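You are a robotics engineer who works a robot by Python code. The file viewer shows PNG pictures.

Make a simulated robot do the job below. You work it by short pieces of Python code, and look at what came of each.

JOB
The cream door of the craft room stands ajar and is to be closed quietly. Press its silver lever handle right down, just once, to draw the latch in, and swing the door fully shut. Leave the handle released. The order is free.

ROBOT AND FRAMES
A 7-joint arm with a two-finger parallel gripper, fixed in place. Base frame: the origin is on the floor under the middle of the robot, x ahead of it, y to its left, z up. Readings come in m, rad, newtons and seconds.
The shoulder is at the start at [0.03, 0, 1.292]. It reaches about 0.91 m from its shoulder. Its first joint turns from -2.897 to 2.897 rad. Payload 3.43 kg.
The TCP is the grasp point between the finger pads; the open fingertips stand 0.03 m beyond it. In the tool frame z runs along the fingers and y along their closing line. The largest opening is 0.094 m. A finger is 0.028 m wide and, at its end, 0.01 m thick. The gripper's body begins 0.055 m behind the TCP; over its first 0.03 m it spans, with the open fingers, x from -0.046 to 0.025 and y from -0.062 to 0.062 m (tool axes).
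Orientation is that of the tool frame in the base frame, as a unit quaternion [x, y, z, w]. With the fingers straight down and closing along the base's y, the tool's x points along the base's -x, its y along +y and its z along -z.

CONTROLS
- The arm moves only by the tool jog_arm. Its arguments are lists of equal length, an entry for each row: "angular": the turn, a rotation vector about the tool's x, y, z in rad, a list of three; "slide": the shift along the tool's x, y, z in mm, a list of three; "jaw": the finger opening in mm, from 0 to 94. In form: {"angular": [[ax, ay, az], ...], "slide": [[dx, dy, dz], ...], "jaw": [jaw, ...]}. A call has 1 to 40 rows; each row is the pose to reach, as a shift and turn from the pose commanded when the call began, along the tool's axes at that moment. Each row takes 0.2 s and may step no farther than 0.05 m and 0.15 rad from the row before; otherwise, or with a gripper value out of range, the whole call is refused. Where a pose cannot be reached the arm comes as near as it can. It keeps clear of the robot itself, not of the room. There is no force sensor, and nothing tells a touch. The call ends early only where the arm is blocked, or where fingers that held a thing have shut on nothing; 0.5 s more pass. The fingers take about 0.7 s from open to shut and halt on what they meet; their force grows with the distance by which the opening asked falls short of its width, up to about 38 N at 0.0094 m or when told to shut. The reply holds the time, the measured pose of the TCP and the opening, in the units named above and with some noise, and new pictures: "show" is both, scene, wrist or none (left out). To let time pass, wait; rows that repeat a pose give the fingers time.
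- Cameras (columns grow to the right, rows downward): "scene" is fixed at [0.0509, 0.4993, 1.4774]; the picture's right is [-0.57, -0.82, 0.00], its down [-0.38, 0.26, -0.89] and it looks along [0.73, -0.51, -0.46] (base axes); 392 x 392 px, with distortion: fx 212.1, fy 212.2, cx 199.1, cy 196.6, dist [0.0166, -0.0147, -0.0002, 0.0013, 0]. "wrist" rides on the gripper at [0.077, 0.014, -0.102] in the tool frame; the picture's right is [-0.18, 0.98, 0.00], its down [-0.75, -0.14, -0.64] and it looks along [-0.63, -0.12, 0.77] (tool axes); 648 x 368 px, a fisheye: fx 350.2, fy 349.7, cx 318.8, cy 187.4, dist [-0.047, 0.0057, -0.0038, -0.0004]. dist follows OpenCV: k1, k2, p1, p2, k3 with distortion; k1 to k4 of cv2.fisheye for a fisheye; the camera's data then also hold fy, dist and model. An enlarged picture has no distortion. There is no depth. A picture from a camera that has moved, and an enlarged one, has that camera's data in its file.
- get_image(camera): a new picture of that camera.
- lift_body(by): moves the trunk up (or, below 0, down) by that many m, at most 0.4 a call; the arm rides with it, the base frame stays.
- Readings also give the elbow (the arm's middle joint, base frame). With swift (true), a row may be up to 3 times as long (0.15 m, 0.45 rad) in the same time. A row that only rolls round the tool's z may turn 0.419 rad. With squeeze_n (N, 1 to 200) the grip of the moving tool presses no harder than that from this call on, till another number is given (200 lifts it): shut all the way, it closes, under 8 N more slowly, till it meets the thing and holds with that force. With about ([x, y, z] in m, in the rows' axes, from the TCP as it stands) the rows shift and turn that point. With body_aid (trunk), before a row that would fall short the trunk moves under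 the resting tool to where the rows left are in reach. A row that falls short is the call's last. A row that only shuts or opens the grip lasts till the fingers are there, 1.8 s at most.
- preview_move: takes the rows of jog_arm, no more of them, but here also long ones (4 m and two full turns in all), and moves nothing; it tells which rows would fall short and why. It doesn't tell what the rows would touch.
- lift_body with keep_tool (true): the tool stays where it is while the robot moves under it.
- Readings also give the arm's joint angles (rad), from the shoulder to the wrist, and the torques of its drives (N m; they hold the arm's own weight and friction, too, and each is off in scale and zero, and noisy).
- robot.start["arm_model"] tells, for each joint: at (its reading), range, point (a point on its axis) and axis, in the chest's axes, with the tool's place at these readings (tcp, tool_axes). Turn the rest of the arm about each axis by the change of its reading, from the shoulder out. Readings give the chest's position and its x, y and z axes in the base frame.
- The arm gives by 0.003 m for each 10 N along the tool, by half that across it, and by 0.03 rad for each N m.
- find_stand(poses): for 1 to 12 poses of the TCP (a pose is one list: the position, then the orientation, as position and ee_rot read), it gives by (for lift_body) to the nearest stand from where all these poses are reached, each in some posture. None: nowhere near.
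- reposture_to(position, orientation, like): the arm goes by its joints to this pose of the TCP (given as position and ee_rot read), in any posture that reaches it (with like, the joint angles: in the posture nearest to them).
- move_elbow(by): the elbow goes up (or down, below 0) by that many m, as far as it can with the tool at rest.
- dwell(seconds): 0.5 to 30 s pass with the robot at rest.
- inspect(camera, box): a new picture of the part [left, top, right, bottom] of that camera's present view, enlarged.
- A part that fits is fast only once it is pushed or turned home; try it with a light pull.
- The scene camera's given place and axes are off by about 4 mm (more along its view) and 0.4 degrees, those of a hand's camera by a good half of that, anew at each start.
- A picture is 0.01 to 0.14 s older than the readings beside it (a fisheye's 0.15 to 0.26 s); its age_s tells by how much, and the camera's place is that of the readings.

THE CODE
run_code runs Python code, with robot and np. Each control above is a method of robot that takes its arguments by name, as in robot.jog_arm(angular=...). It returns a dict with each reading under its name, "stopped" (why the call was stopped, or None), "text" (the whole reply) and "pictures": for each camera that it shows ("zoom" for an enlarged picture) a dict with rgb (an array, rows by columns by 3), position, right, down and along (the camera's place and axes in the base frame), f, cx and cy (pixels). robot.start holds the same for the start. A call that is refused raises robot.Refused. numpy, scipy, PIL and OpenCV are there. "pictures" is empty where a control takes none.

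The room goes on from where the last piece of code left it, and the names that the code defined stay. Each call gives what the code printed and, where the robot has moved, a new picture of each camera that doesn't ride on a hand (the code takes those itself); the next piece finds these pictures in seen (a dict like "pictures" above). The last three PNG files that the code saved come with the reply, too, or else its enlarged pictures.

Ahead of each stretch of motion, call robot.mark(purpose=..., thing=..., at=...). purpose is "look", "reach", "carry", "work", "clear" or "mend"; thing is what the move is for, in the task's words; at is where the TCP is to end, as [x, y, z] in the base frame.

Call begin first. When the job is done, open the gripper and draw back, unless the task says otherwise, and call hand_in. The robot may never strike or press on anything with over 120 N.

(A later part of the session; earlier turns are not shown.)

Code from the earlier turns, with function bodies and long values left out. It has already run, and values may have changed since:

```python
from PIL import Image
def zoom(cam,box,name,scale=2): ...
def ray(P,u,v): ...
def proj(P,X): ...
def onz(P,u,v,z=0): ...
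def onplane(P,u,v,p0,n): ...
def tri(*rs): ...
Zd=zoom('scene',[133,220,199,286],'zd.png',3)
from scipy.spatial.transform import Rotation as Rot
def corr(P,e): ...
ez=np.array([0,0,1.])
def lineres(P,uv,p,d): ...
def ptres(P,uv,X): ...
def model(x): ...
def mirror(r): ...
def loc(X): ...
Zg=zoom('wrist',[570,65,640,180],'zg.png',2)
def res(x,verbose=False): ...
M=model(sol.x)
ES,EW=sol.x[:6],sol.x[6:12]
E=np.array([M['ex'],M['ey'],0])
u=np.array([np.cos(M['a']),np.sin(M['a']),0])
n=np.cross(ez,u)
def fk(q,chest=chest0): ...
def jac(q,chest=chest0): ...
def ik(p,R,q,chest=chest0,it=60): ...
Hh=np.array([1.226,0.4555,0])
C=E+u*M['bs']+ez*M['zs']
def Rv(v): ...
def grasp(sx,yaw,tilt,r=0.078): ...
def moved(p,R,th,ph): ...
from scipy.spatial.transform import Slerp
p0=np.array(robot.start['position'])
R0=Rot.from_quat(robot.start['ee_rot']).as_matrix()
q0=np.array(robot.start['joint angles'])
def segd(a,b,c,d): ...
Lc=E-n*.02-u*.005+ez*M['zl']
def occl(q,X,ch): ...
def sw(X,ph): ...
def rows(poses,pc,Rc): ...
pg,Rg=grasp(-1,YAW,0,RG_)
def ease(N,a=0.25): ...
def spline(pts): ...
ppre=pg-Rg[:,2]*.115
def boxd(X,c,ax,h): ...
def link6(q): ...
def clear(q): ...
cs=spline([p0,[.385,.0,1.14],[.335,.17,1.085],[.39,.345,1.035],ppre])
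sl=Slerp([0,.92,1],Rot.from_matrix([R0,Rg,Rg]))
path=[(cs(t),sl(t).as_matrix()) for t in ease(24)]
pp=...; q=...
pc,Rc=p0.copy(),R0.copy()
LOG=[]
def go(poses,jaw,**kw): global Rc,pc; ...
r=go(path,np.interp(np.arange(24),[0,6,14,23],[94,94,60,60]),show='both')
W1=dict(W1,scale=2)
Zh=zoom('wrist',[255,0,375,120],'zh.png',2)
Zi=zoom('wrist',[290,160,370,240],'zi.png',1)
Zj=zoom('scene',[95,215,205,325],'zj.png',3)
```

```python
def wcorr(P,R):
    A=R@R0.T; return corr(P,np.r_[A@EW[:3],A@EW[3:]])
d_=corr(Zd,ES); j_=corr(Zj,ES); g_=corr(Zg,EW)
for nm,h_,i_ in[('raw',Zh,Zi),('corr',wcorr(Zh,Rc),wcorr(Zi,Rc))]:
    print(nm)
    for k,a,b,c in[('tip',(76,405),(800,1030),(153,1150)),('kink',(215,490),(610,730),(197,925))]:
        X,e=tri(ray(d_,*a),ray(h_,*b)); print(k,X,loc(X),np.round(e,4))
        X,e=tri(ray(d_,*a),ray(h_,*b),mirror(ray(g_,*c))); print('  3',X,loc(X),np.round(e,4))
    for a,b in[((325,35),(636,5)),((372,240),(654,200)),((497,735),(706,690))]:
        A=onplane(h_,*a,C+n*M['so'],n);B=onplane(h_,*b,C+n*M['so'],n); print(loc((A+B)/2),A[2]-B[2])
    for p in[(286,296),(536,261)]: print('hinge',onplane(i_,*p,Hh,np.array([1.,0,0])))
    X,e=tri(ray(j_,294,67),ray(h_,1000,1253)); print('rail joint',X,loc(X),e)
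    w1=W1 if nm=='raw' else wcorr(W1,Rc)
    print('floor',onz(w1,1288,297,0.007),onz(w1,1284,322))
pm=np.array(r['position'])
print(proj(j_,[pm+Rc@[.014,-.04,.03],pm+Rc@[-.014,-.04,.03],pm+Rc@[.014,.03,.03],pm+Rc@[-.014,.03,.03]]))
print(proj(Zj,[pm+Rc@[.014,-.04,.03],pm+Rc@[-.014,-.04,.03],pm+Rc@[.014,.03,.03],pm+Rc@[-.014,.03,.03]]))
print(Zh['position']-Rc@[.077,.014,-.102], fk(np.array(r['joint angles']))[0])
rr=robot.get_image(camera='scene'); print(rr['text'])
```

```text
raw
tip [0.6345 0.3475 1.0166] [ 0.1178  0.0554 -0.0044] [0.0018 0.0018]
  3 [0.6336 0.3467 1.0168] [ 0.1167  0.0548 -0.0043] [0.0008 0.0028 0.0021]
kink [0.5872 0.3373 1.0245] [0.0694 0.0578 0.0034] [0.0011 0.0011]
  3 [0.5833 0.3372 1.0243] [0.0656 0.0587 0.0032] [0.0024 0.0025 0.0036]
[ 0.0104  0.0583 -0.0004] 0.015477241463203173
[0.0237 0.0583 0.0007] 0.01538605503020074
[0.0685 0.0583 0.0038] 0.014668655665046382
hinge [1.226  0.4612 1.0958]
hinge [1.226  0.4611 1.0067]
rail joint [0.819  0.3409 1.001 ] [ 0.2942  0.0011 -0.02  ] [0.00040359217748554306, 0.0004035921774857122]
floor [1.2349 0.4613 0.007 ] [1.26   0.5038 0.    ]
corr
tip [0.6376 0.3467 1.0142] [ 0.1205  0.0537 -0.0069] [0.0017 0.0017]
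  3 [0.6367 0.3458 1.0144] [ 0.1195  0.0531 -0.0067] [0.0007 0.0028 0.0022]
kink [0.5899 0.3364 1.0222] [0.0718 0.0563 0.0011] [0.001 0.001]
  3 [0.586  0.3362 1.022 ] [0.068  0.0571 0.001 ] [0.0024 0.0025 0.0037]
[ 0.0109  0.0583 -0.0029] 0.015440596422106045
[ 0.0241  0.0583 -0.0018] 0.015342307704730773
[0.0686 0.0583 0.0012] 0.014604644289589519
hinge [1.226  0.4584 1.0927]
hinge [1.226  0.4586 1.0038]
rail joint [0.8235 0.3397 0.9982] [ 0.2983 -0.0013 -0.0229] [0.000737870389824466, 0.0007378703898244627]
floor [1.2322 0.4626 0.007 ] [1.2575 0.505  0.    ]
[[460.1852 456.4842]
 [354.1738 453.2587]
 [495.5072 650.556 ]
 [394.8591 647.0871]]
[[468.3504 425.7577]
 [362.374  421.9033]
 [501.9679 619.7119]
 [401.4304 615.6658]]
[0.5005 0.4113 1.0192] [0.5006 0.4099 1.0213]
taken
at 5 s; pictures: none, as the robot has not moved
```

```python
pc=pc+np.array([-.0015,.0002,.0001])
C=E+u*.060+ez*1.0187; Hh=np.array([1.229,.4575,0])
pg=C+n*.0565+u*.071+ez*.0025
robot.mark(purpose='reach',thing='silver lever handle',at=pg.tolist())
a=pc.copy()
ps=[(a+(pg-a)*t,Rg) for t in ease(8,.4)]+[(pg,Rg)]
r=go(ps,[60,60,56,52,48,44,40,36,0])
Zk=zoom('scene',[115,205,205,295],'zk.png',2)
W2=robot.get_image(camera='wrist')['pictures']['wrist']
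Image.fromarray(W2['rgb']).resize((1296,736),Image.BICUBIC).save('w2.png'); W2=dict(W2,scale=2)
```

```text
time_s: 8.4
position: [0.5914, 0.337, 1.0235]
ee_rot: [-0.324, 0.636, -0.63, 0.305]
width: 0.0204
joint angles: [-1.098, 1.623, -0.553, 0.89, -1.044, 1.255, 0.787]
joint torques: [0.9, -22.99, -3.66, -5.12, -0.26, 1.17, 0.71]
elbow: [0.2127, 0.3154, 1.2414]
joints allow a turn about the tool's z of: [2.269, -3.84]
trunk travel left (down, up): [-0.301, 0.289]
chest position: [0.0003, -0.0006, 1.2912]
chest axes: [[1.0, 0.0, 0.0], [0.0, 1.0, -0.0001], [0.0, 0.0001, 1.0]]
stopped None
err mm [0.7942 0.1207 2.3   ] rot [-0.0042  0.0279  0.0094]
zk.png {'position': array([0.0509, 0.4993, 1.4774]), 'right': array([-0.5705, -0.8213,  0.    ]), 'down': array([-0.3804,  0.2642, -0.8863]), 'along': array([ 0.7279, -0.5056, -0.4632]), 'f': 924.8, 'cx': 366.4, 'cy': -36.2, 'age_s': 0.113, 'scale': 2} (392, 392, 3)
at 8 s; pictures: scene, zk.png, w2.png
```

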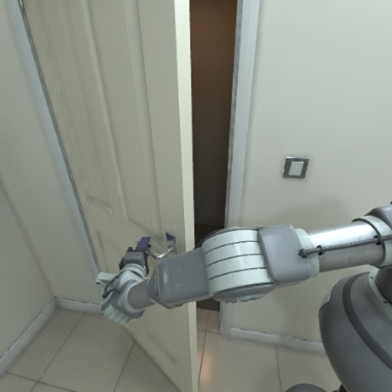

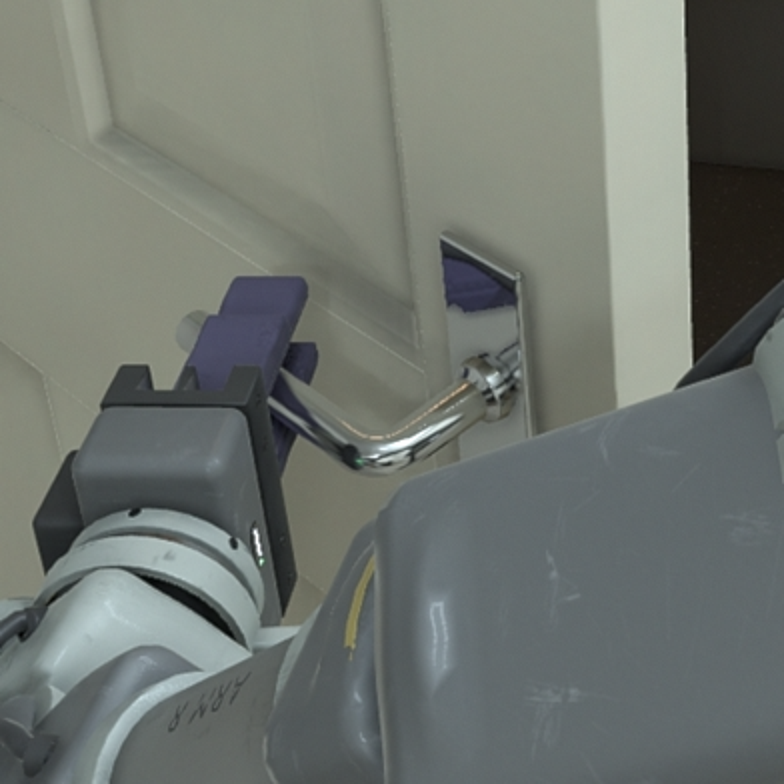

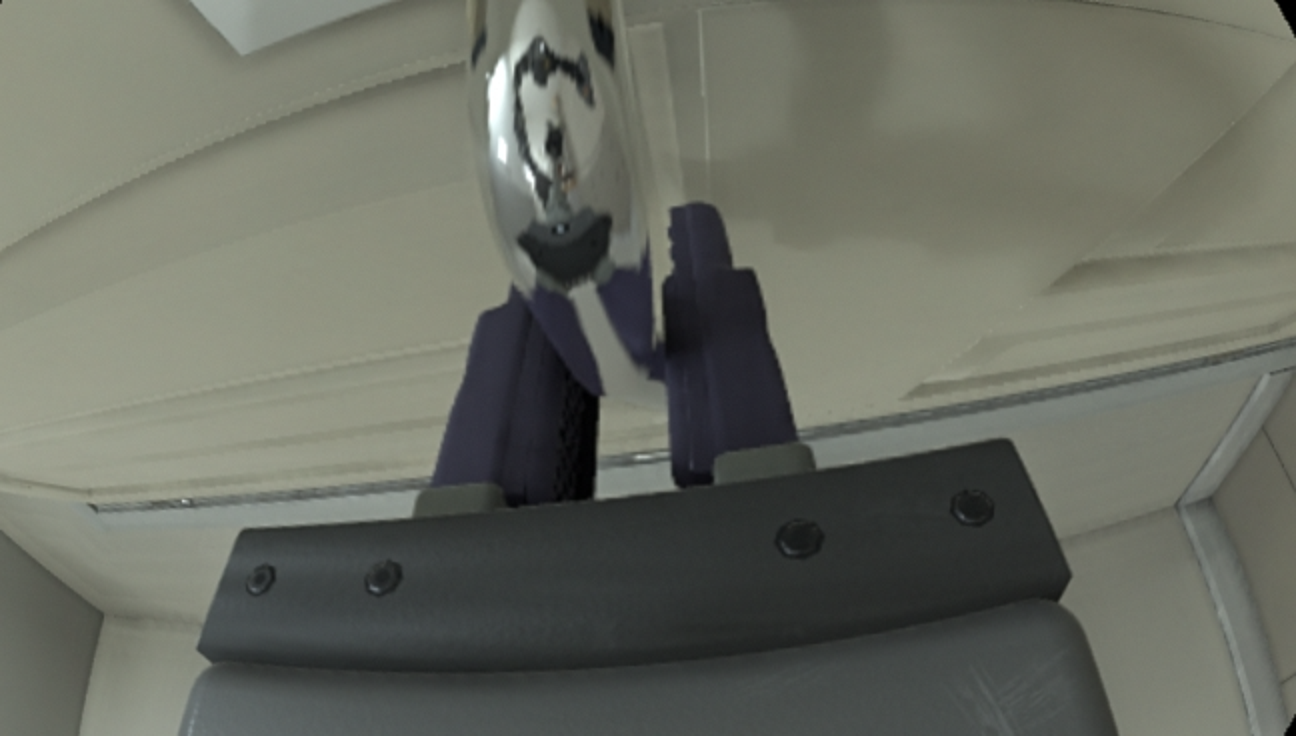

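```python
def greg(q):
    p,R,pts,axs=fk(q); cols=[]
    for X,k in[(pts[3],3),(pts[5],5),(pts[5]+R[:,2]*.1,7)]:
        c=np.zeros(7); c[:k]=np.cross(axs[:k],X-pts[:k])[:,2]*9.81; cols.append(c)
    return np.array(cols).T
free=[robot.start,LOG[0][0]]
A=np.vstack([greg(np.array(s['joint angles'])) for s in free]); b=np.concatenate([s['joint torques'] for s in free])
ms=np.linalg.lstsq(A,b,rcond=None)[0]; print(ms,(b-A@ms).round(2))
def wrench(r):
    q=np.array(r['joint angles']); t=np.array(r['joint torques'])-greg(q)@ms
    Wt=np.diag(1/np.array([.7,.7,.5,.5,.2,.2,.2])); J=jac(q)
    F=np.linalg.lstsq(np.vstack([Wt@J.T,np.diag([.01,.01,.01,.5,.5,.5])]),np.r_[Wt@t,np.zeros(6)],rcond=None)[0]
    return t,F
def report(r,th,ph):
    t,F=wrench(r); B=Rv(ez*ph); A=B@Rv(n*th); ax=np.array([A@u,-(A@n),-(A@ez)])
    Rm=Rot.from_quat(r['ee_rot']).as_matrix(); pf=fk(np.array(r['joint angles']),np.array(r['chest position']))[0]
    print('tau ext',t.round(2)); print('force by robot [along lever, into door, press]',(ax@F[:3]).round(1),'moment',(ax@F[3:]).round(2))
    print('lag mm',(ax@(pc-np.array(r['position']))*1000).round(1),(ax@(pc-pf)*1000).round(1),'rot lag',(ax@Rot.from_matrix(Rc@Rm.T).as_rotvec()).round(3))
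report(r,0,0)
TH=.56
robot.mark(purpose='work',thing='silver lever handle',at=moved(pg,Rg,TH,0)[0].tolist())
r=go([moved(pg,Rg,TH*t,0) for t in ease(9,.35)],0); report(r,TH,0)
def look(box,tag):
    Z=zoom('scene',box,'z%s.png'%tag,2)
    W=robot.get_image(camera='wrist')['pictures']['wrist']
    Image.fromarray(W['rgb']).resize((1296,736),Image.BICUBIC).save('w%s.png'%tag)
    return Z,dict(W,scale=2)
Z3,W3=look([115,205,205,295],'3')
```

```text
[3.436  0.7154 1.5929] [ 0.51  0.32  0.03  0.11  0.13  0.16  0.1  -0.09 -0.17 -0.22 -0.22  0.16  0.05  0.14]
tau ext [ 0.9   2.33  1.81 -1.05  0.77  0.04  0.71]
force by robot [along lever, into door, press] [ 8.1 -5.9  9.7] moment [-0.78  1.42  2.52]
lag mm [-0.8 -0.1  2.3] [-0.3 -0.7  0.9] rot lag [-0.003  0.028  0.009]
time_s: 10.6
position: [0.5827, 0.3358, 0.9876]
ee_rot: [-0.498, 0.646, -0.569, 0.106]
width: 0.0196
joint angles: [-1.005, 1.531, -0.354, 0.902, -0.969, 1.171, 0.262]
joint torques: [-0.17, -18.41, -0.12, -2.06, 1.07, 0.22, 0.45]
elbow: [0.2362, 0.3019, 1.271]
joints allow a turn about the tool's z of: [3.316, -3.316]
trunk travel left (down, up): [-0.301, 0.289]
chest position: [0.0002, -0.0009, 1.2912]
chest axes: [[1.0, 0.0, 0.0001], [0.0, 1.0, 0.0002], [-0.0001, -0.0002, 1.0]]
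stopped None
err mm [1.2842 1.3936 4.4961] rot [-0.0006  0.013   0.009 ]
tau ext [-0.17  7.51  3.95  3.    2.08 -0.77  0.45]
force by robot [along lever, into door, press] [ 3.8 -0.3 12.1] moment [0.08 0.49 0.46]
lag mm [1.  1.  4.7] [0.5 0.1 4.1] rot lag [0.002 0.013 0.009]
z3.png {'position': array([0.0509, 0.4993, 1.4774]), 'right': array([-0.5705, -0.8213,  0.    ]), 'down': array([-0.3804,  0.2642, -0.8863]), 'along': array([ 0.7279, -0.5056, -0.4632]), 'f': 924.8, 'cx': 366.4, 'cy': -36.2, 'age_s': 0.09, 'scale': 2} (392, 392, 3)
at 11 s; pictures: scene, z3.png, w3.png
```

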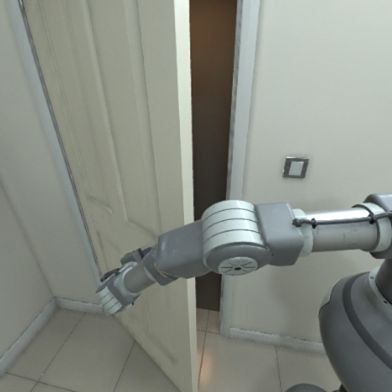

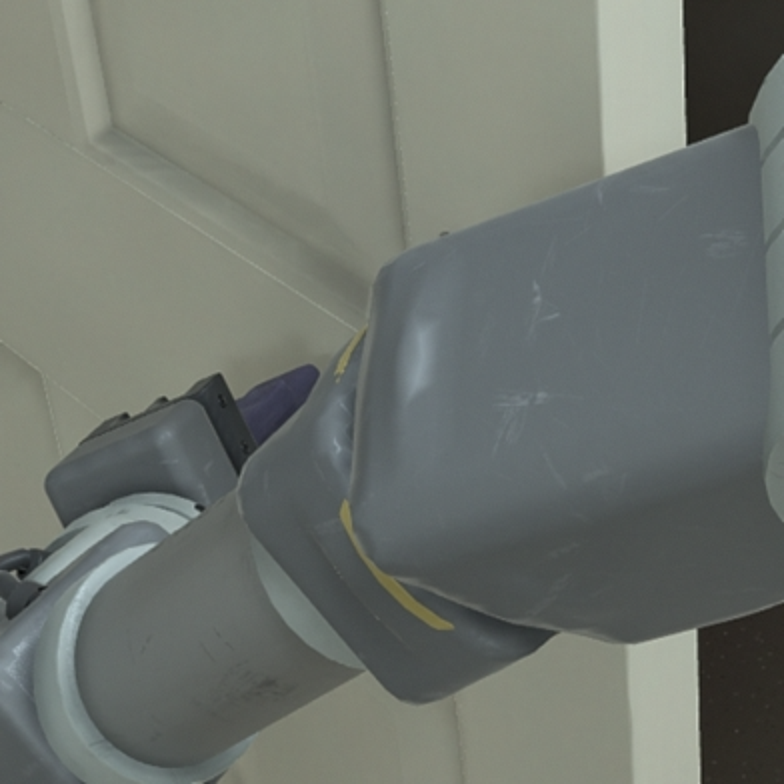

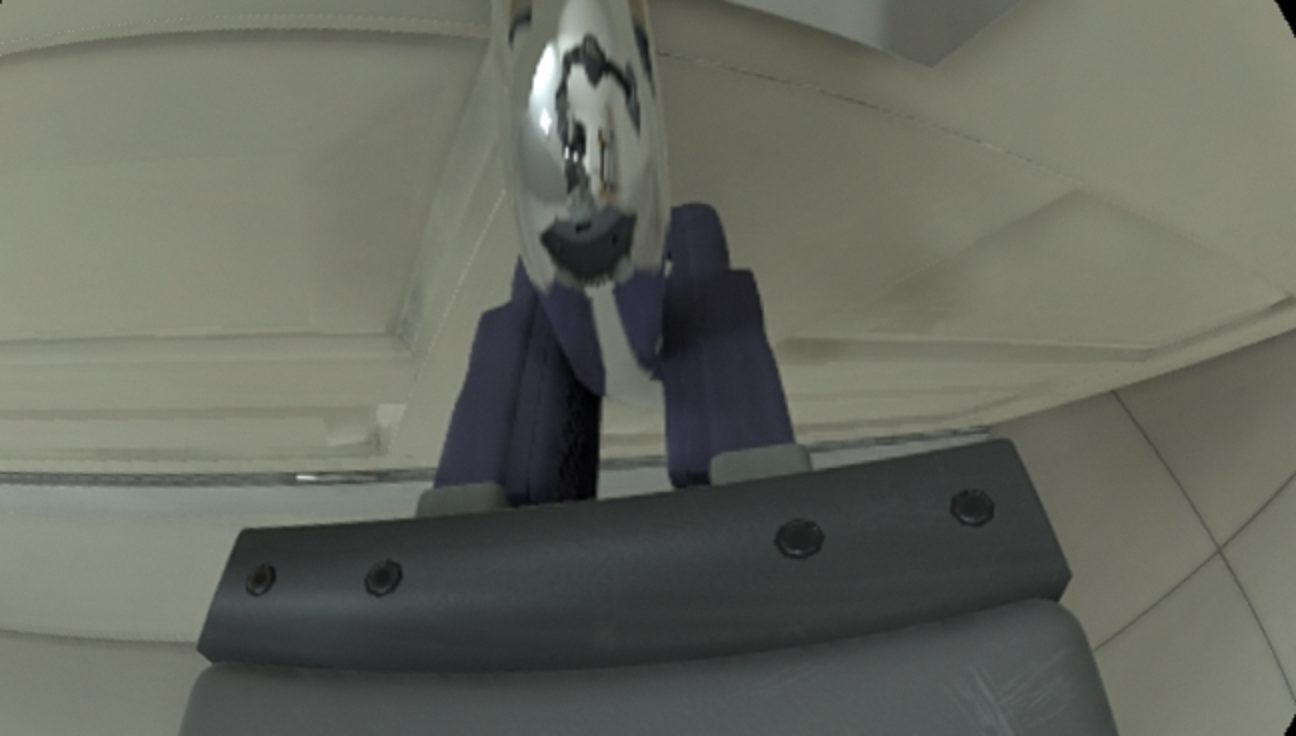

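```python
def press(to,N=3):
    global TH
    a=TH; TH=to
    robot.mark(purpose='work',thing='silver lever handle',at=moved(pg,Rg,TH,0)[0].tolist())
    r=go([moved(pg,Rg,a+(TH-a)*t,0) for t in ease(N,.35)],0); report(r,TH,0)
    for p in(np.array(r['position']),fk(np.array(r['joint angles']),np.array(r['chest position']))[0]):
        l=loc(p); print('lever angle from TCP',np.degrees(np.arctan2(-l[2],l[0])+np.arctan2(.004,.0715)).round(1),l)
    return r
r=press(.70)
Z4,W4=look([115,205,205,295],'4')
```

```text
time_s: 11.6
position: [0.5781, 0.3349, 0.9793]
ee_rot: [-0.535, 0.642, -0.546, 0.055]
width: 0.0195
joint angles: [-0.976, 1.52, -0.3, 0.887, -0.939, 1.183, 0.12]
joint torques: [-0.07, -18.23, 0.68, -3.22, 1.27, 0.66, 0.39]
elbow: [0.2459, 0.2945, 1.2762]
joints allow a turn about the tool's z of: [3.316, -3.142]
trunk travel left (down, up): [-0.301, 0.289]
chest position: [0.0005, -0.0007, 1.2912]
chest axes: [[1.0, 0.0, -0.0001], [0.0, 1.0, 0.0], [0.0001, 0.0, 1.0]]
stopped None
err mm [2.0617 1.9407 4.4274] rot [0.0034 0.0082 0.0071]
tau ext [-0.07  7.82  4.3   2.04  2.27 -0.28  0.39]
force by robot [along lever, into door, press] [12.1 -5.7  9.5] moment [0.59 0.02 2.64]
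lag mm [0.9 1.3 5. ] [1.1 0.7 4.5] rot lag [0.    0.007 0.009]
lever angle from TCP 37.2 [ 0.0584  0.0578 -0.0394]
lever angle from TCP 37.6 [ 0.058   0.0572 -0.0397]
z4.png {'position': array([0.0509, 0.4993, 1.4774]), 'right': array([-0.5705, -0.8213,  0.    ]), 'down': array([-0.3804,  0.2642, -0.8863]), 'along': array([ 0.7279, -0.5056, -0.4632]), 'f': 924.8, 'cx': 366.4, 'cy': -36.2, 'age_s': 0.104, 'scale': 2} (392, 392, 3)
at 12 s; pictures: scene, z4.png, w4.png
```

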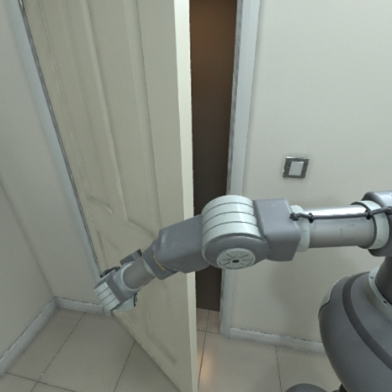

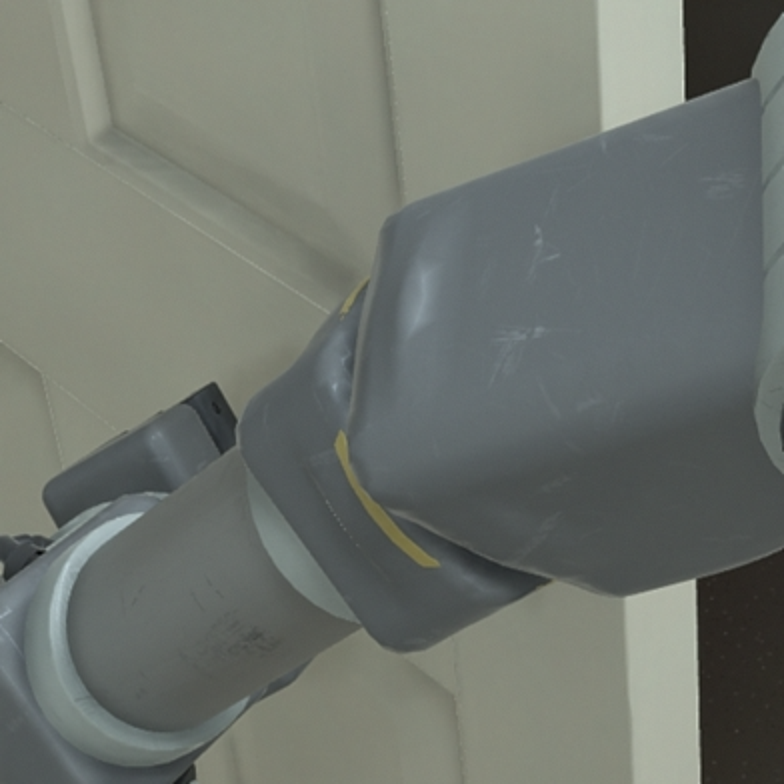

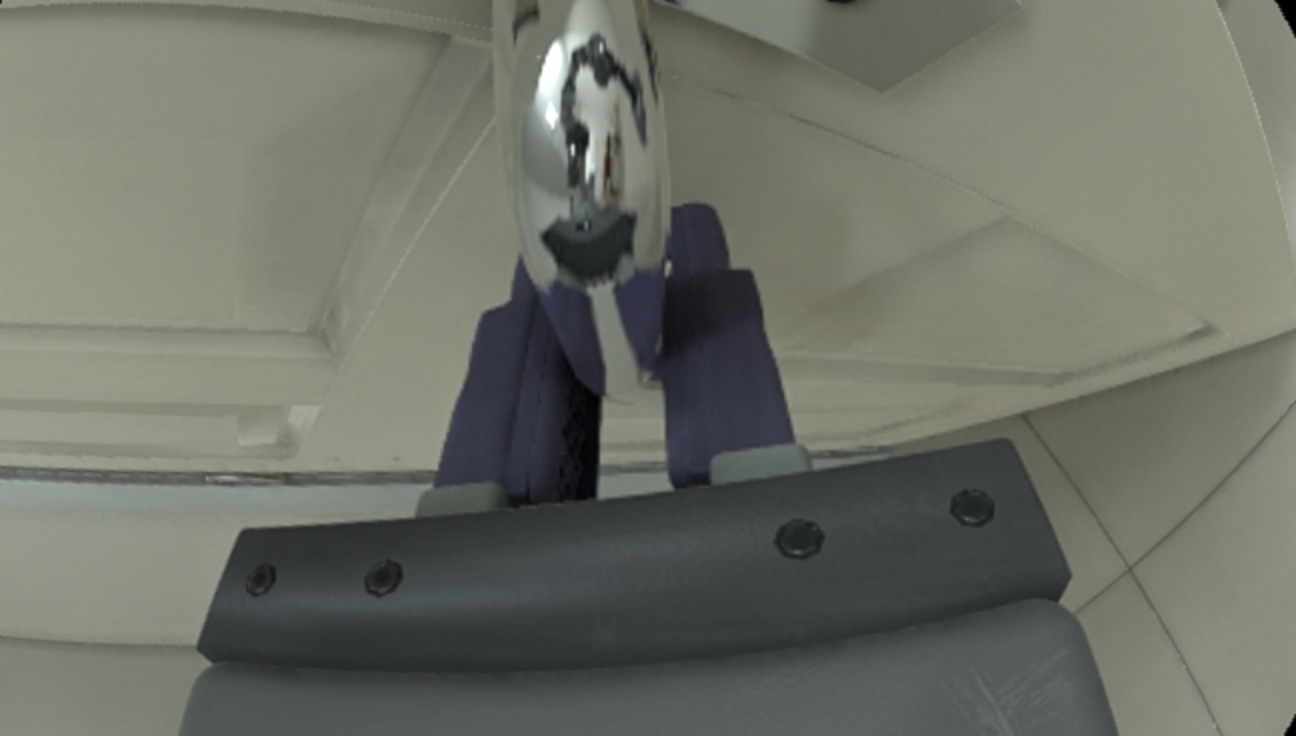

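```python
r=press(.85)
Z5,W5=look([115,205,205,295],'5')
```

```text
time_s: 12.6
position: [0.5755, 0.3334, 0.9761]
ee_rot: [-0.563, 0.636, -0.527, 0.012]
width: 0.02
joint angles: [-0.948, 1.518, -0.257, 0.855, -0.913, 1.211, -0.007]
joint torques: [-2.21, -9.99, 5.74, 1.65, 4.01, 0.06, -0.43]
elbow: [0.2495, 0.2904, 1.2756]
joints allow a turn about the tool's z of: [3.491, -2.967]
trunk travel left (down, up): [-0.301, 0.289]
chest position: [0.0007, -0.001, 1.2913]
chest axes: [[1.0, -0.0003, -0.0002], [0.0003, 1.0, 0.0003], [0.0002, -0.0003, 1.0]]
stopped None
err mm [6.3925 2.3057 9.091 ] rot [ 0.0117 -0.0309  0.004 ]
tau ext [-2.21 16.22  8.97  7.12  5.02 -0.84 -0.43]
force by robot [along lever, into door, press] [13.1 -4.7 21. ] moment [ 0.72 -1.03  1.68]
lag mm [ 2.4  0.6 11.1] [ 2.4  0.2 11. ] rot lag [ 0.001 -0.033  0.005]
lever angle from TCP 40.7 [ 0.0555  0.0571 -0.0426]
lever angle from TCP 40.8 [ 0.0554  0.0567 -0.0426]
z5.png {'position': array([0.0509, 0.4993, 1.4774]), 'right': array([-0.5705, -0.8213,  0.    ]), 'down': array([-0.3804,  0.2642, -0.8863]), 'along': array([ 0.7279, -0.5056, -0.4632]), 'f': 924.8, 'cx': 366.4, 'cy': -36.2, 'age_s': 0.085, 'scale': 2} (392, 392, 3)
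at 13 s; pictures: scene, z5.png, w5.png
```

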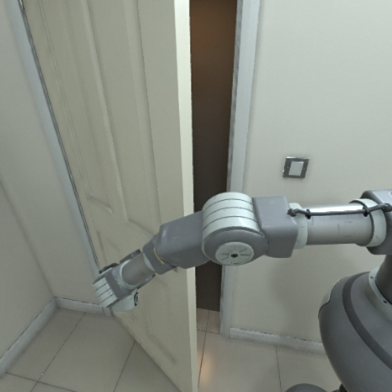

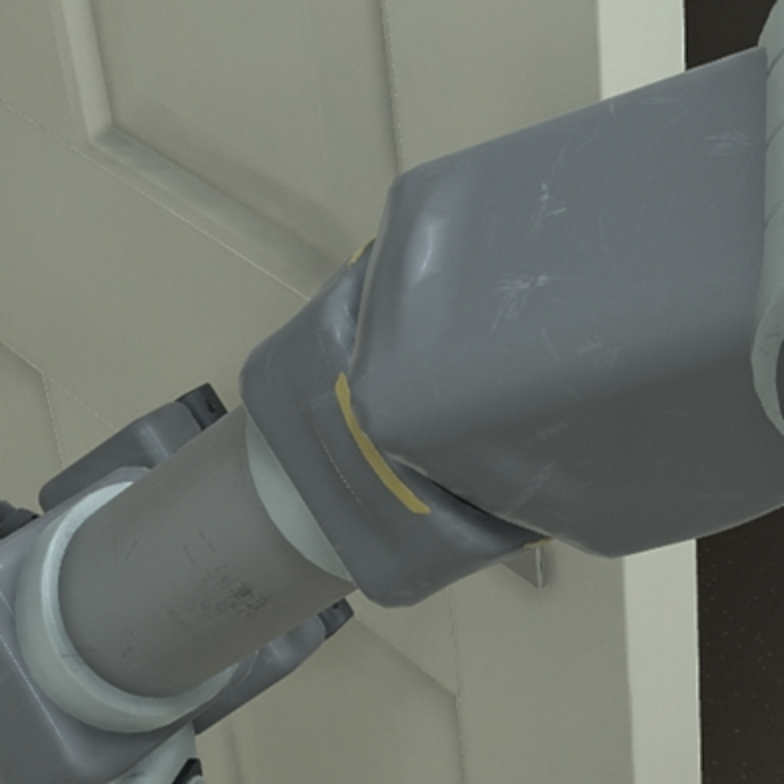

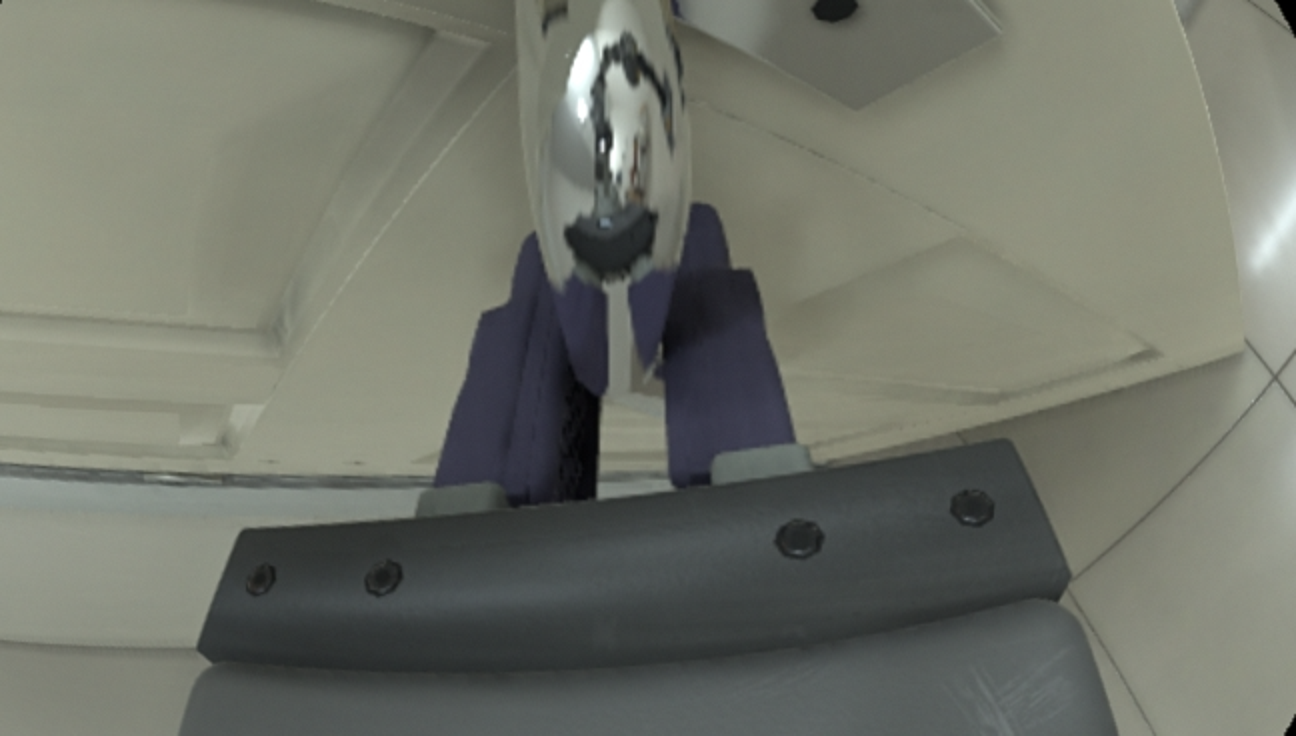

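```python
PH=.45
ps=[moved(pg,Rg,TH,PH*t) for t in ease(20,.3)]
chk=ps+[moved(pg,Rg,TH,t) for t in(.48,.51,.54)]+[moved(pg,Rg,t,.53) for t in(.7,.55,.4,.25,.1,0)]
pv=robot.preview_move(**rows(chk,pc,Rc),jaw=[0]*len(chk))['text']; print(pv)
if pv.startswith('every row'):
    robot.mark(purpose='work',thing='cream door',at=ps[-1][0].tolist())
    r=go(ps,0); report(r,TH,PH)
    print(proj(corr(seen['scene'],ES),[sw(Lc,PH),sw(C,PH)]))
    Z6,W6=look([170,160,260,250],'6')
```

```text
every row is in reach
time_s: 16.9
position: [0.6923, 0.0614, 0.9754]
ee_rot: [0.694, -0.49, 0.512, -0.126]
width: 0.02
joint angles: [-0.698, 1.396, -0.628, 1.536, -2.323, 0.476, 1.136]
joint torques: [4.07, -9.2, -0.09, 4.02, 0.0, -2.72, -0.41]
elbow: [0.3232, 0.2178, 1.3255]
joints allow a turn about the tool's z of: [3.316, -5.061]
trunk travel left (down, up): [-0.301, 0.289]
chest position: [-0.0004, -0.001, 1.291]
chest axes: [[1.0, 0.0002, 0.0007], [-0.0002, 1.0, -0.0004], [-0.0007, 0.0004, 1.0]]
stopped None
err mm [2.5161 4.7521 8.391 ] rot [ 0.0133 -0.0184  0.0098]
tau ext [ 4.07 14.13  6.73  6.89 -0.18 -4.06 -0.41]
force by robot [along lever, into door, press] [14.4  3.6 18.8] moment [-0.29 -0.21  0.35]
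lag mm [3.  1.9 9.3] [3.7 0.6 8.5] rot lag [ 0.009 -0.023  0.005]
[[227.2479 208.17  ]
 [212.2166 204.6794]]
z6.png {'position': array([0.0509, 0.4993, 1.4774]), 'right': array([-0.5705, -0.8213,  0.    ]), 'down': array([-0.3804,  0.2642, -0.8863]), 'along': array([ 0.7279, -0.5056, -0.4632]), 'f': 924.8, 'cx': 126.9, 'cy': 159.4, 'age_s': 0.089, 'scale': 2} (392, 392, 3)
at 17 s; pictures: scene, z6.png, w6.png
```

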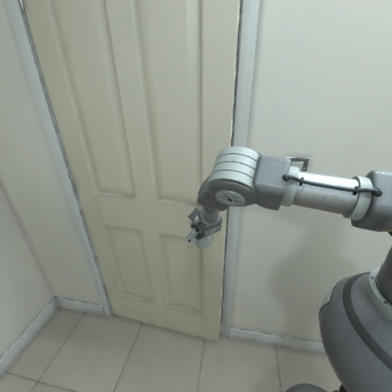

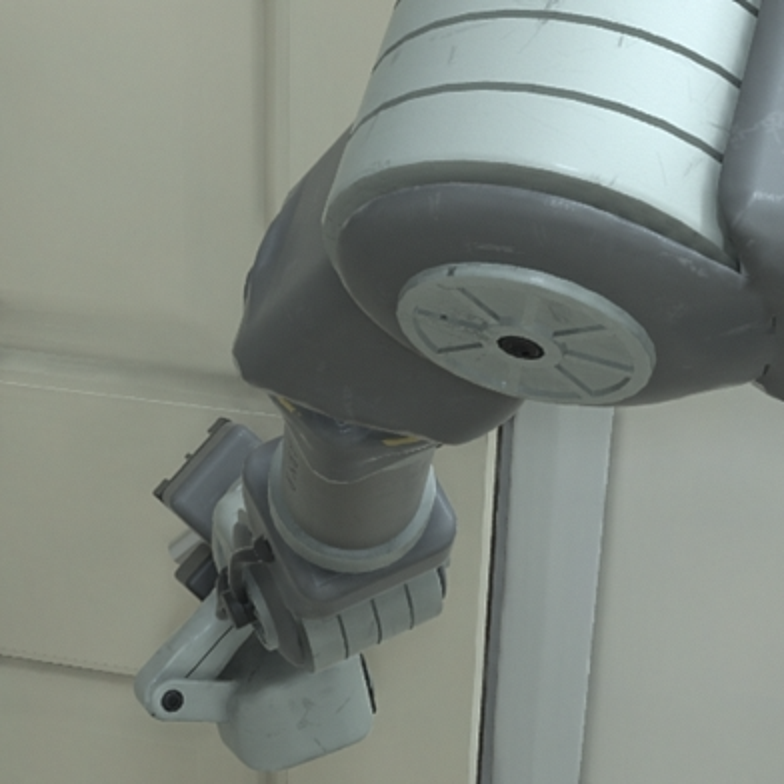

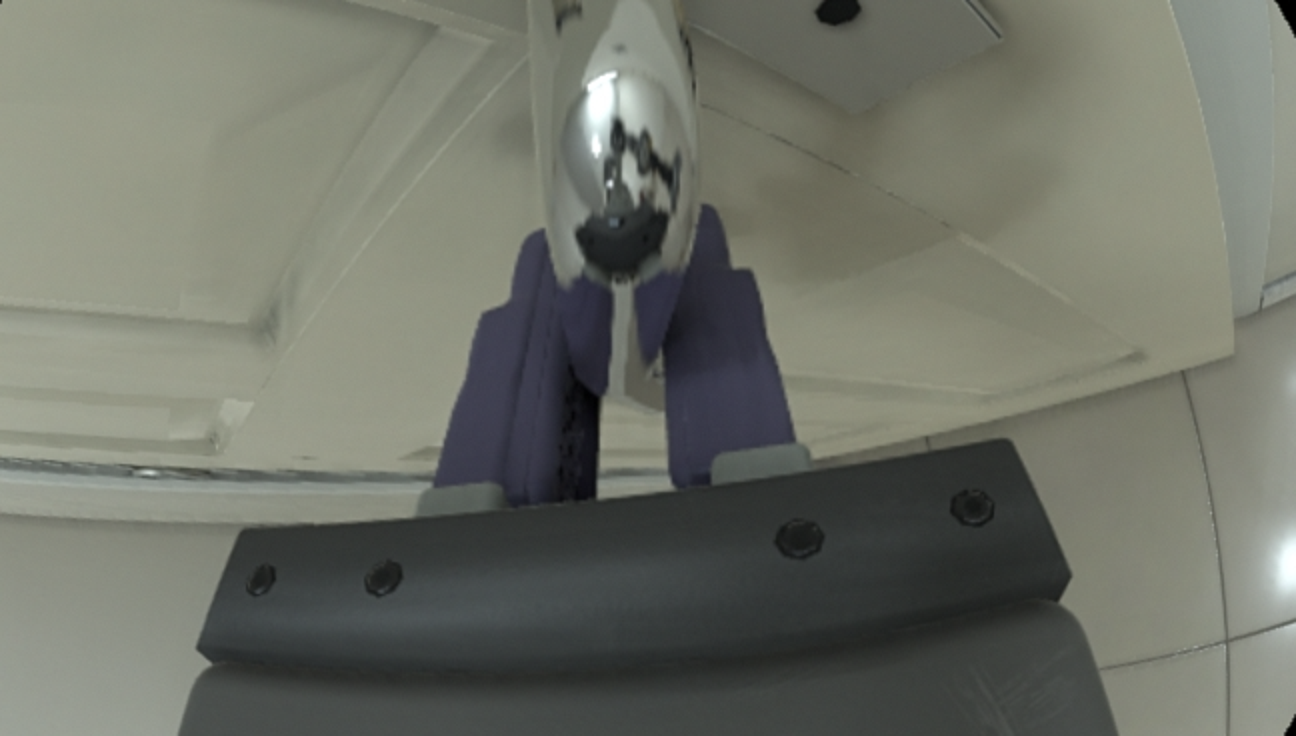

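```python
Z7=zoom('scene',[207,188,247,228],'z7.png',2)
print(proj(corr(Z7,ES),[sw(Lc+ez*dz+n*dn-u*.005,PH) for dz in(-.012,.012) for dn in(-.006,.006)]))
Z8=zoom('scene',[185,295,251,361],'z8.png',2)
print(proj(corr(Z8,ES),[sw(E+ez*.0073,t) for t in(PH,.52)]))
Z9=zoom('wrist',[580,120,648,200],'z9.png',1)
```

```text
z7.png {'position': array([0.0509, 0.4993, 1.4774]), 'right': array([-0.5705, -0.8213,  0.    ]), 'down': array([-0.3804,  0.2642, -0.8863]), 'along': array([ 0.7279, -0.5056, -0.4632]), 'f': 2077.8, 'cx': -76.8, 'cy': 84.4, 'age_s': 0.089, 'scale': 2} (392, 392, 3)
[[420.1608 430.4802]
 [413.4532 456.6091]
 [426.0696 340.053 ]
 [419.3489 365.4915]]
z8.png {'position': array([0.0509, 0.4993, 1.4774]), 'right': array([-0.5705, -0.8213,  0.    ]), 'down': array([-0.3804,  0.2642, -0.8863]), 'along': array([ 0.7279, -0.5056, -0.4632]), 'f': 1262.0, 'cx': 84.6, 'cy': -582.6, 'age_s': 0.089, 'scale': 2} (392, 392, 3)
[[393.4258 549.0824]
 [405.5589 449.4519]]
z9.png {'position': array([0.599 , 0.0254, 1.0552]), 'right': array([-0.5422, -0.3292, -0.7731]), 'down': array([-0.4543,  0.8889, -0.0598]), 'along': array([ 0.7068,  0.3187, -0.6315]), 'f': 1111.4, 'cx': -1070.2, 'cy': 467.8, 'age_s': 0.23, 'scale': 1} (648, 648, 3)
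at 17 s; pictures: z7.png, z8.png, z9.png
```

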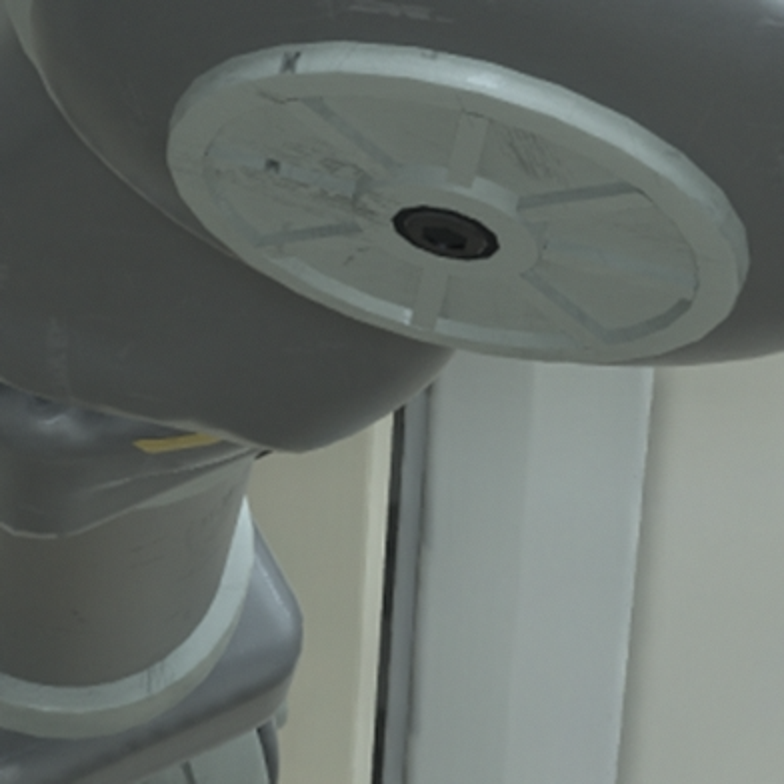

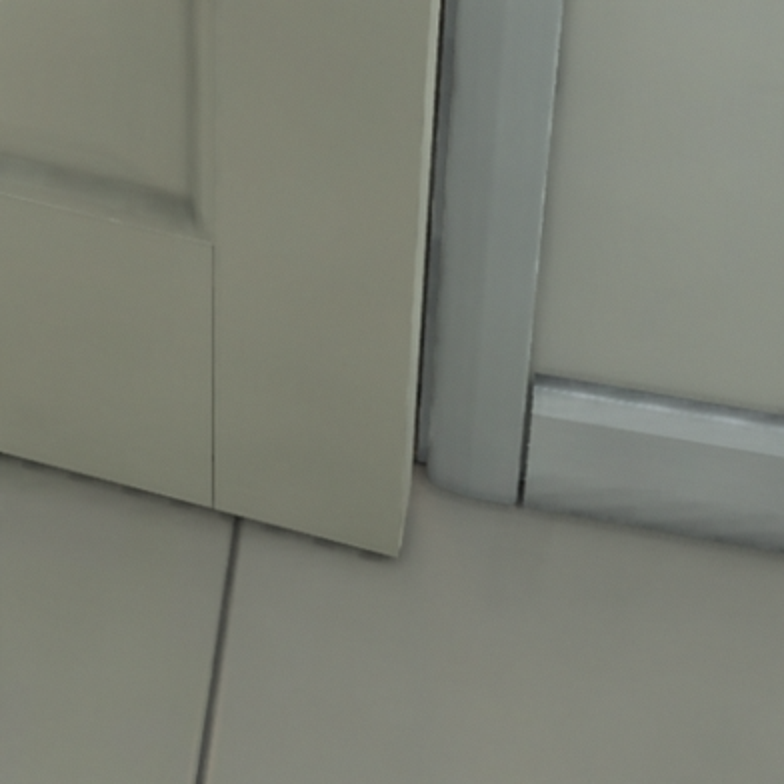

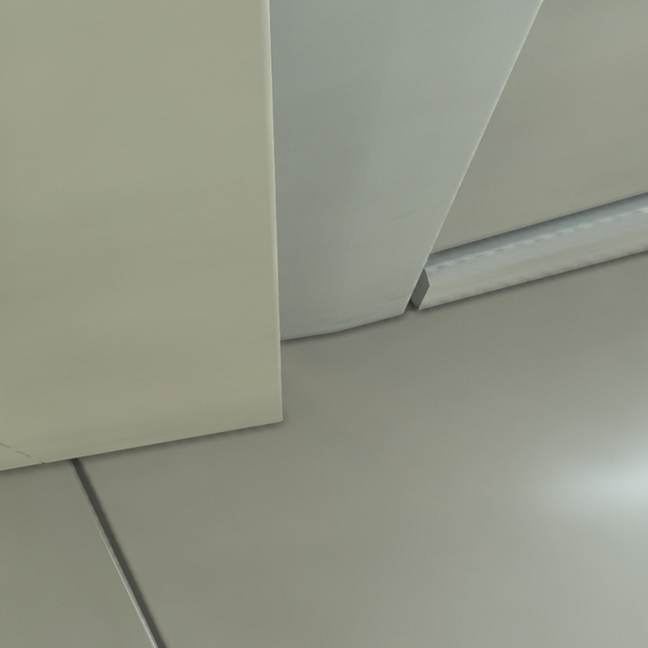

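```python
a=PH; PH=.527
fr=[.05,.17,.33,.49,.62,.73,.81,.87,.92,.955,.983,1]
ps=[moved(pg,Rg,TH,a+(PH-a)*t) for t in fr]
robot.mark(purpose='work',thing='cream door',at=ps[-1][0].tolist())
r=go(ps,0); report(r,TH,PH)
Z10=zoom('scene',[185,295,251,361],'z10.png',2)
print(proj(corr(Z10,ES),[sw(E+ez*.0073,t) for t in(PH,.52)]))
Z11,W11=look([170,160,260,250],'11')
```

```text
time_s: 19.4
position: [0.7246, 0.0216, 0.9762]
ee_rot: [0.712, -0.464, 0.507, -0.145]
width: 0.02
joint angles: [-0.532, 1.389, -0.572, 1.464, -2.587, 0.518, 1.211]
joint torques: [4.88, -9.05, -1.0, 4.94, 0.23, -2.96, -0.08]
elbow: [0.3547, 0.1661, 1.3277]
joints allow a turn about the tool's z of: [3.316, -4.887]
trunk travel left (down, up): [-0.301, 0.289]
chest position: [-0.0003, -0.001, 1.2915]
chest axes: [[1.0, 0.0002, 0.0006], [-0.0002, 1.0, -0.0004], [-0.0006, 0.0004, 1.0]]
stopped None
err mm [2.3833 5.243  9.191 ] rot [ 0.0148 -0.0172  0.0072]
tau ext [ 4.88 15.15  5.12  8.55 -0.01 -4.27 -0.08]
force by robot [along lever, into door, press] [11.3  2.2 20. ] moment [-0.13  0.05  0.03]
lag mm [ 3.3  2.  10.1] [3.9 0.9 8.4] rot lag [ 0.007 -0.023  0.003]
z10.png {'position': array([0.0509, 0.4993, 1.4774]), 'right': array([-0.5705, -0.8213,  0.    ]), 'down': array([-0.3804,  0.2642, -0.8863]), 'along': array([ 0.7279, -0.5056, -0.4632]), 'f': 1262.0, 'cx': 84.6, 'cy': -582.6, 'age_s': 0.082, 'scale': 2} (392, 392, 3)
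[[406.3611 439.7801]
 [405.5589 449.4519]]
z11.png {'position': array([0.0509, 0.4993, 1.4774]), 'right': array([-0.5705, -0.8213,  0.    ]), 'down': array([-0.3804,  0.2642, -0.8863]), 'along': array([ 0.7279, -0.5056, -0.4632]), 'f': 924.8, 'cx': 126.9, 'cy': 159.4, 'age_s': 0.082, 'scale': 2} (392, 392, 3)
at 19 s; pictures: scene, z10.png, z11.png, w11.png
```

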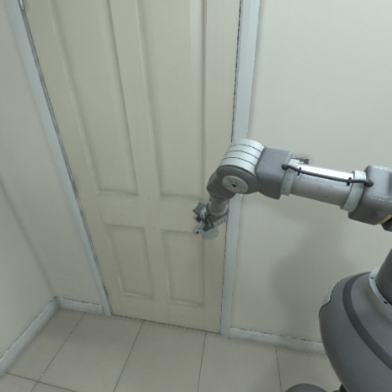

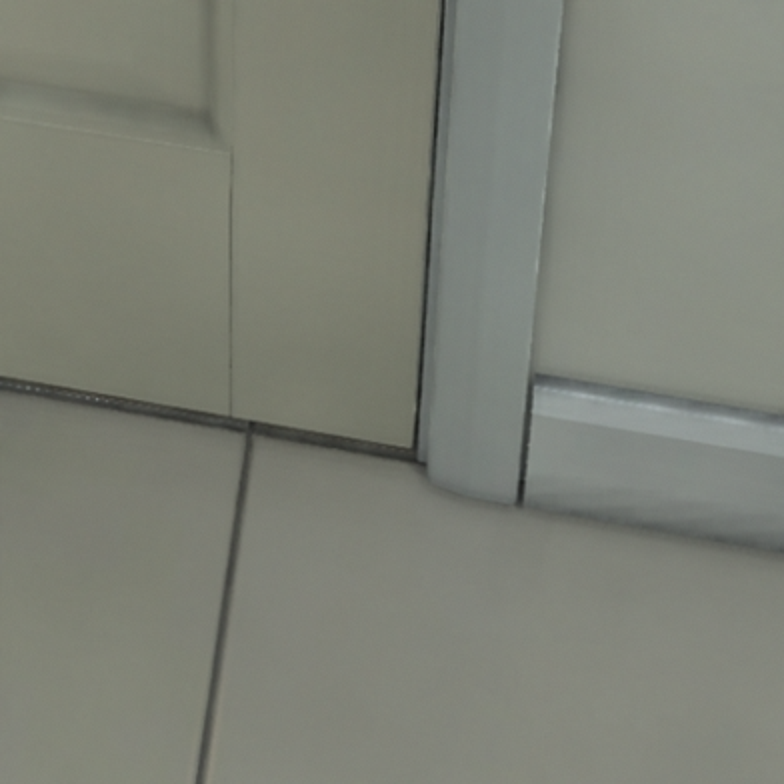

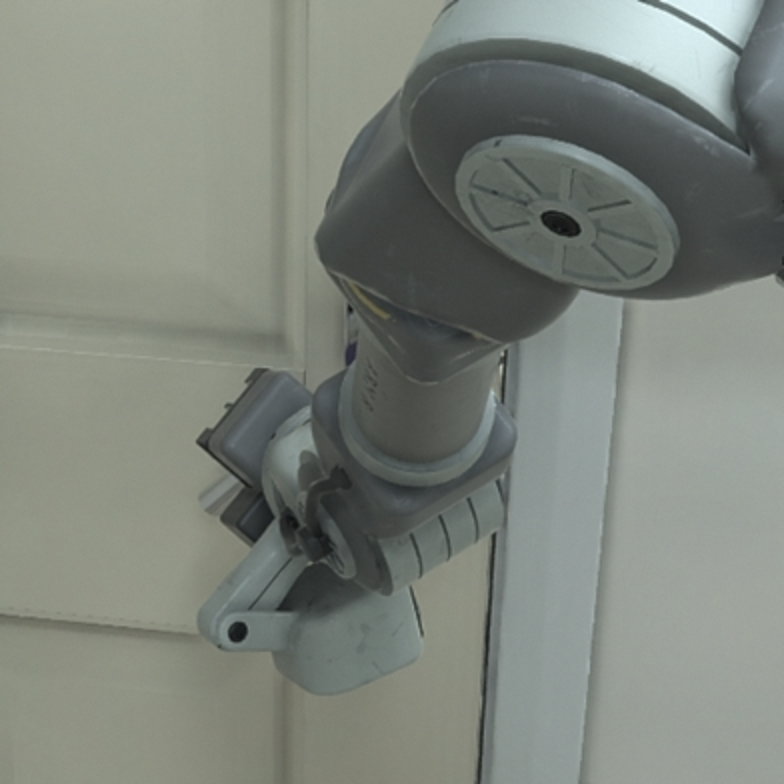

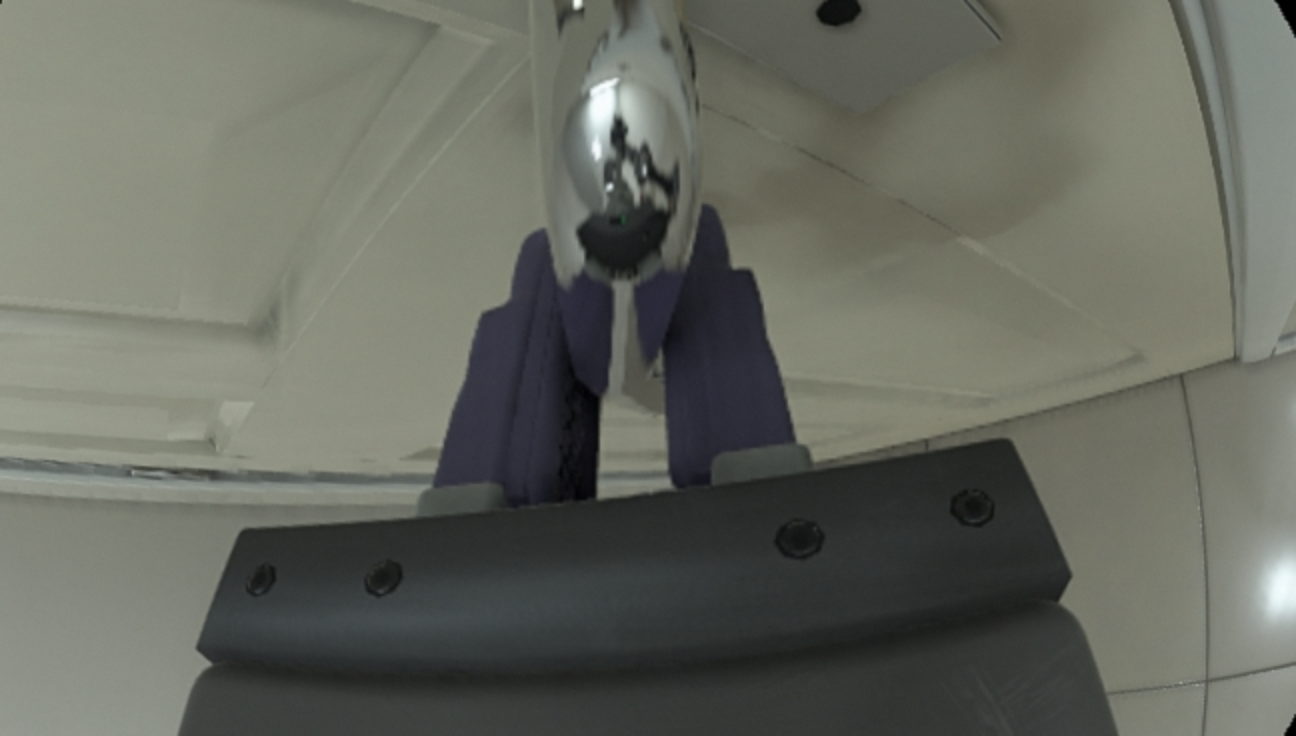

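```python
a=PH; PH=.534
ps=[moved(pg,Rg,TH,a+(PH-a)*t) for t in(.35,.7,1)]
robot.mark(purpose='work',thing='cream door',at=ps[-1][0].tolist())
r=go(ps,0); report(r,TH,PH)
Z12=zoom('scene',[185,295,251,361],'z12.png',2)
Z13=zoom('wrist',[560,0,648,90],'z13.png',1)
```

```text
time_s: 20.2
position: [0.7246, 0.0216, 0.9762]
ee_rot: [0.711, -0.463, 0.508, -0.146]
width: 0.02
joint angles: [-0.527, 1.393, -0.571, 1.459, -2.59, 0.522, 1.211]
joint torques: [9.15, -8.99, -4.51, 3.51, 0.58, -2.43, -0.21]
elbow: [0.3543, 0.1623, 1.3252]
joints allow a turn about the tool's z of: [3.316, -4.887]
trunk travel left (down, up): [-0.301, 0.289]
chest position: [-0.0023, 0.0018, 1.2921]
chest axes: [[1.0, 0.0007, 0.0018], [-0.0007, 1.0, -0.0013], [-0.0018, 0.0013, 1.0]]
stopped None
err mm [-0.7171  8.7797  9.191 ] rot [ 0.0146 -0.0208  0.0015]
tau ext [ 9.15 15.24  1.6   7.13  0.34 -3.74 -0.21]
force by robot [along lever, into door, press] [17.  14.7 19.3] moment [-0.26 -0.03  0.49]
lag mm [ 3.1  6.6 10.4] [3.3 7.  8.5] rot lag [ 0.004 -0.025 -0.003]
z12.png {'position': array([0.0509, 0.4993, 1.4774]), 'right': array([-0.5705, -0.8213,  0.    ]), 'down': array([-0.3804,  0.2642, -0.8863]), 'along': array([ 0.7279, -0.5056, -0.4632]), 'f': 1262.0, 'cx': 84.6, 'cy': -582.6, 'age_s': 0.097, 'scale': 2} (392, 392, 3)
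z13.png {'position': array([ 0.6337, -0.0212,  1.0546]), 'right': array([-0.5133, -0.37  , -0.7744]), 'down': array([-0.5188,  0.8525, -0.0634]), 'along': array([ 0.6836,  0.3693, -0.6295]), 'f': 362.8, 'cx': -130.2, 'cy': 777.8, 'age_s': 0.205, 'scale': 1} (648, 648, 3)
at 20 s; pictures: scene, z12.png, z13.png
```

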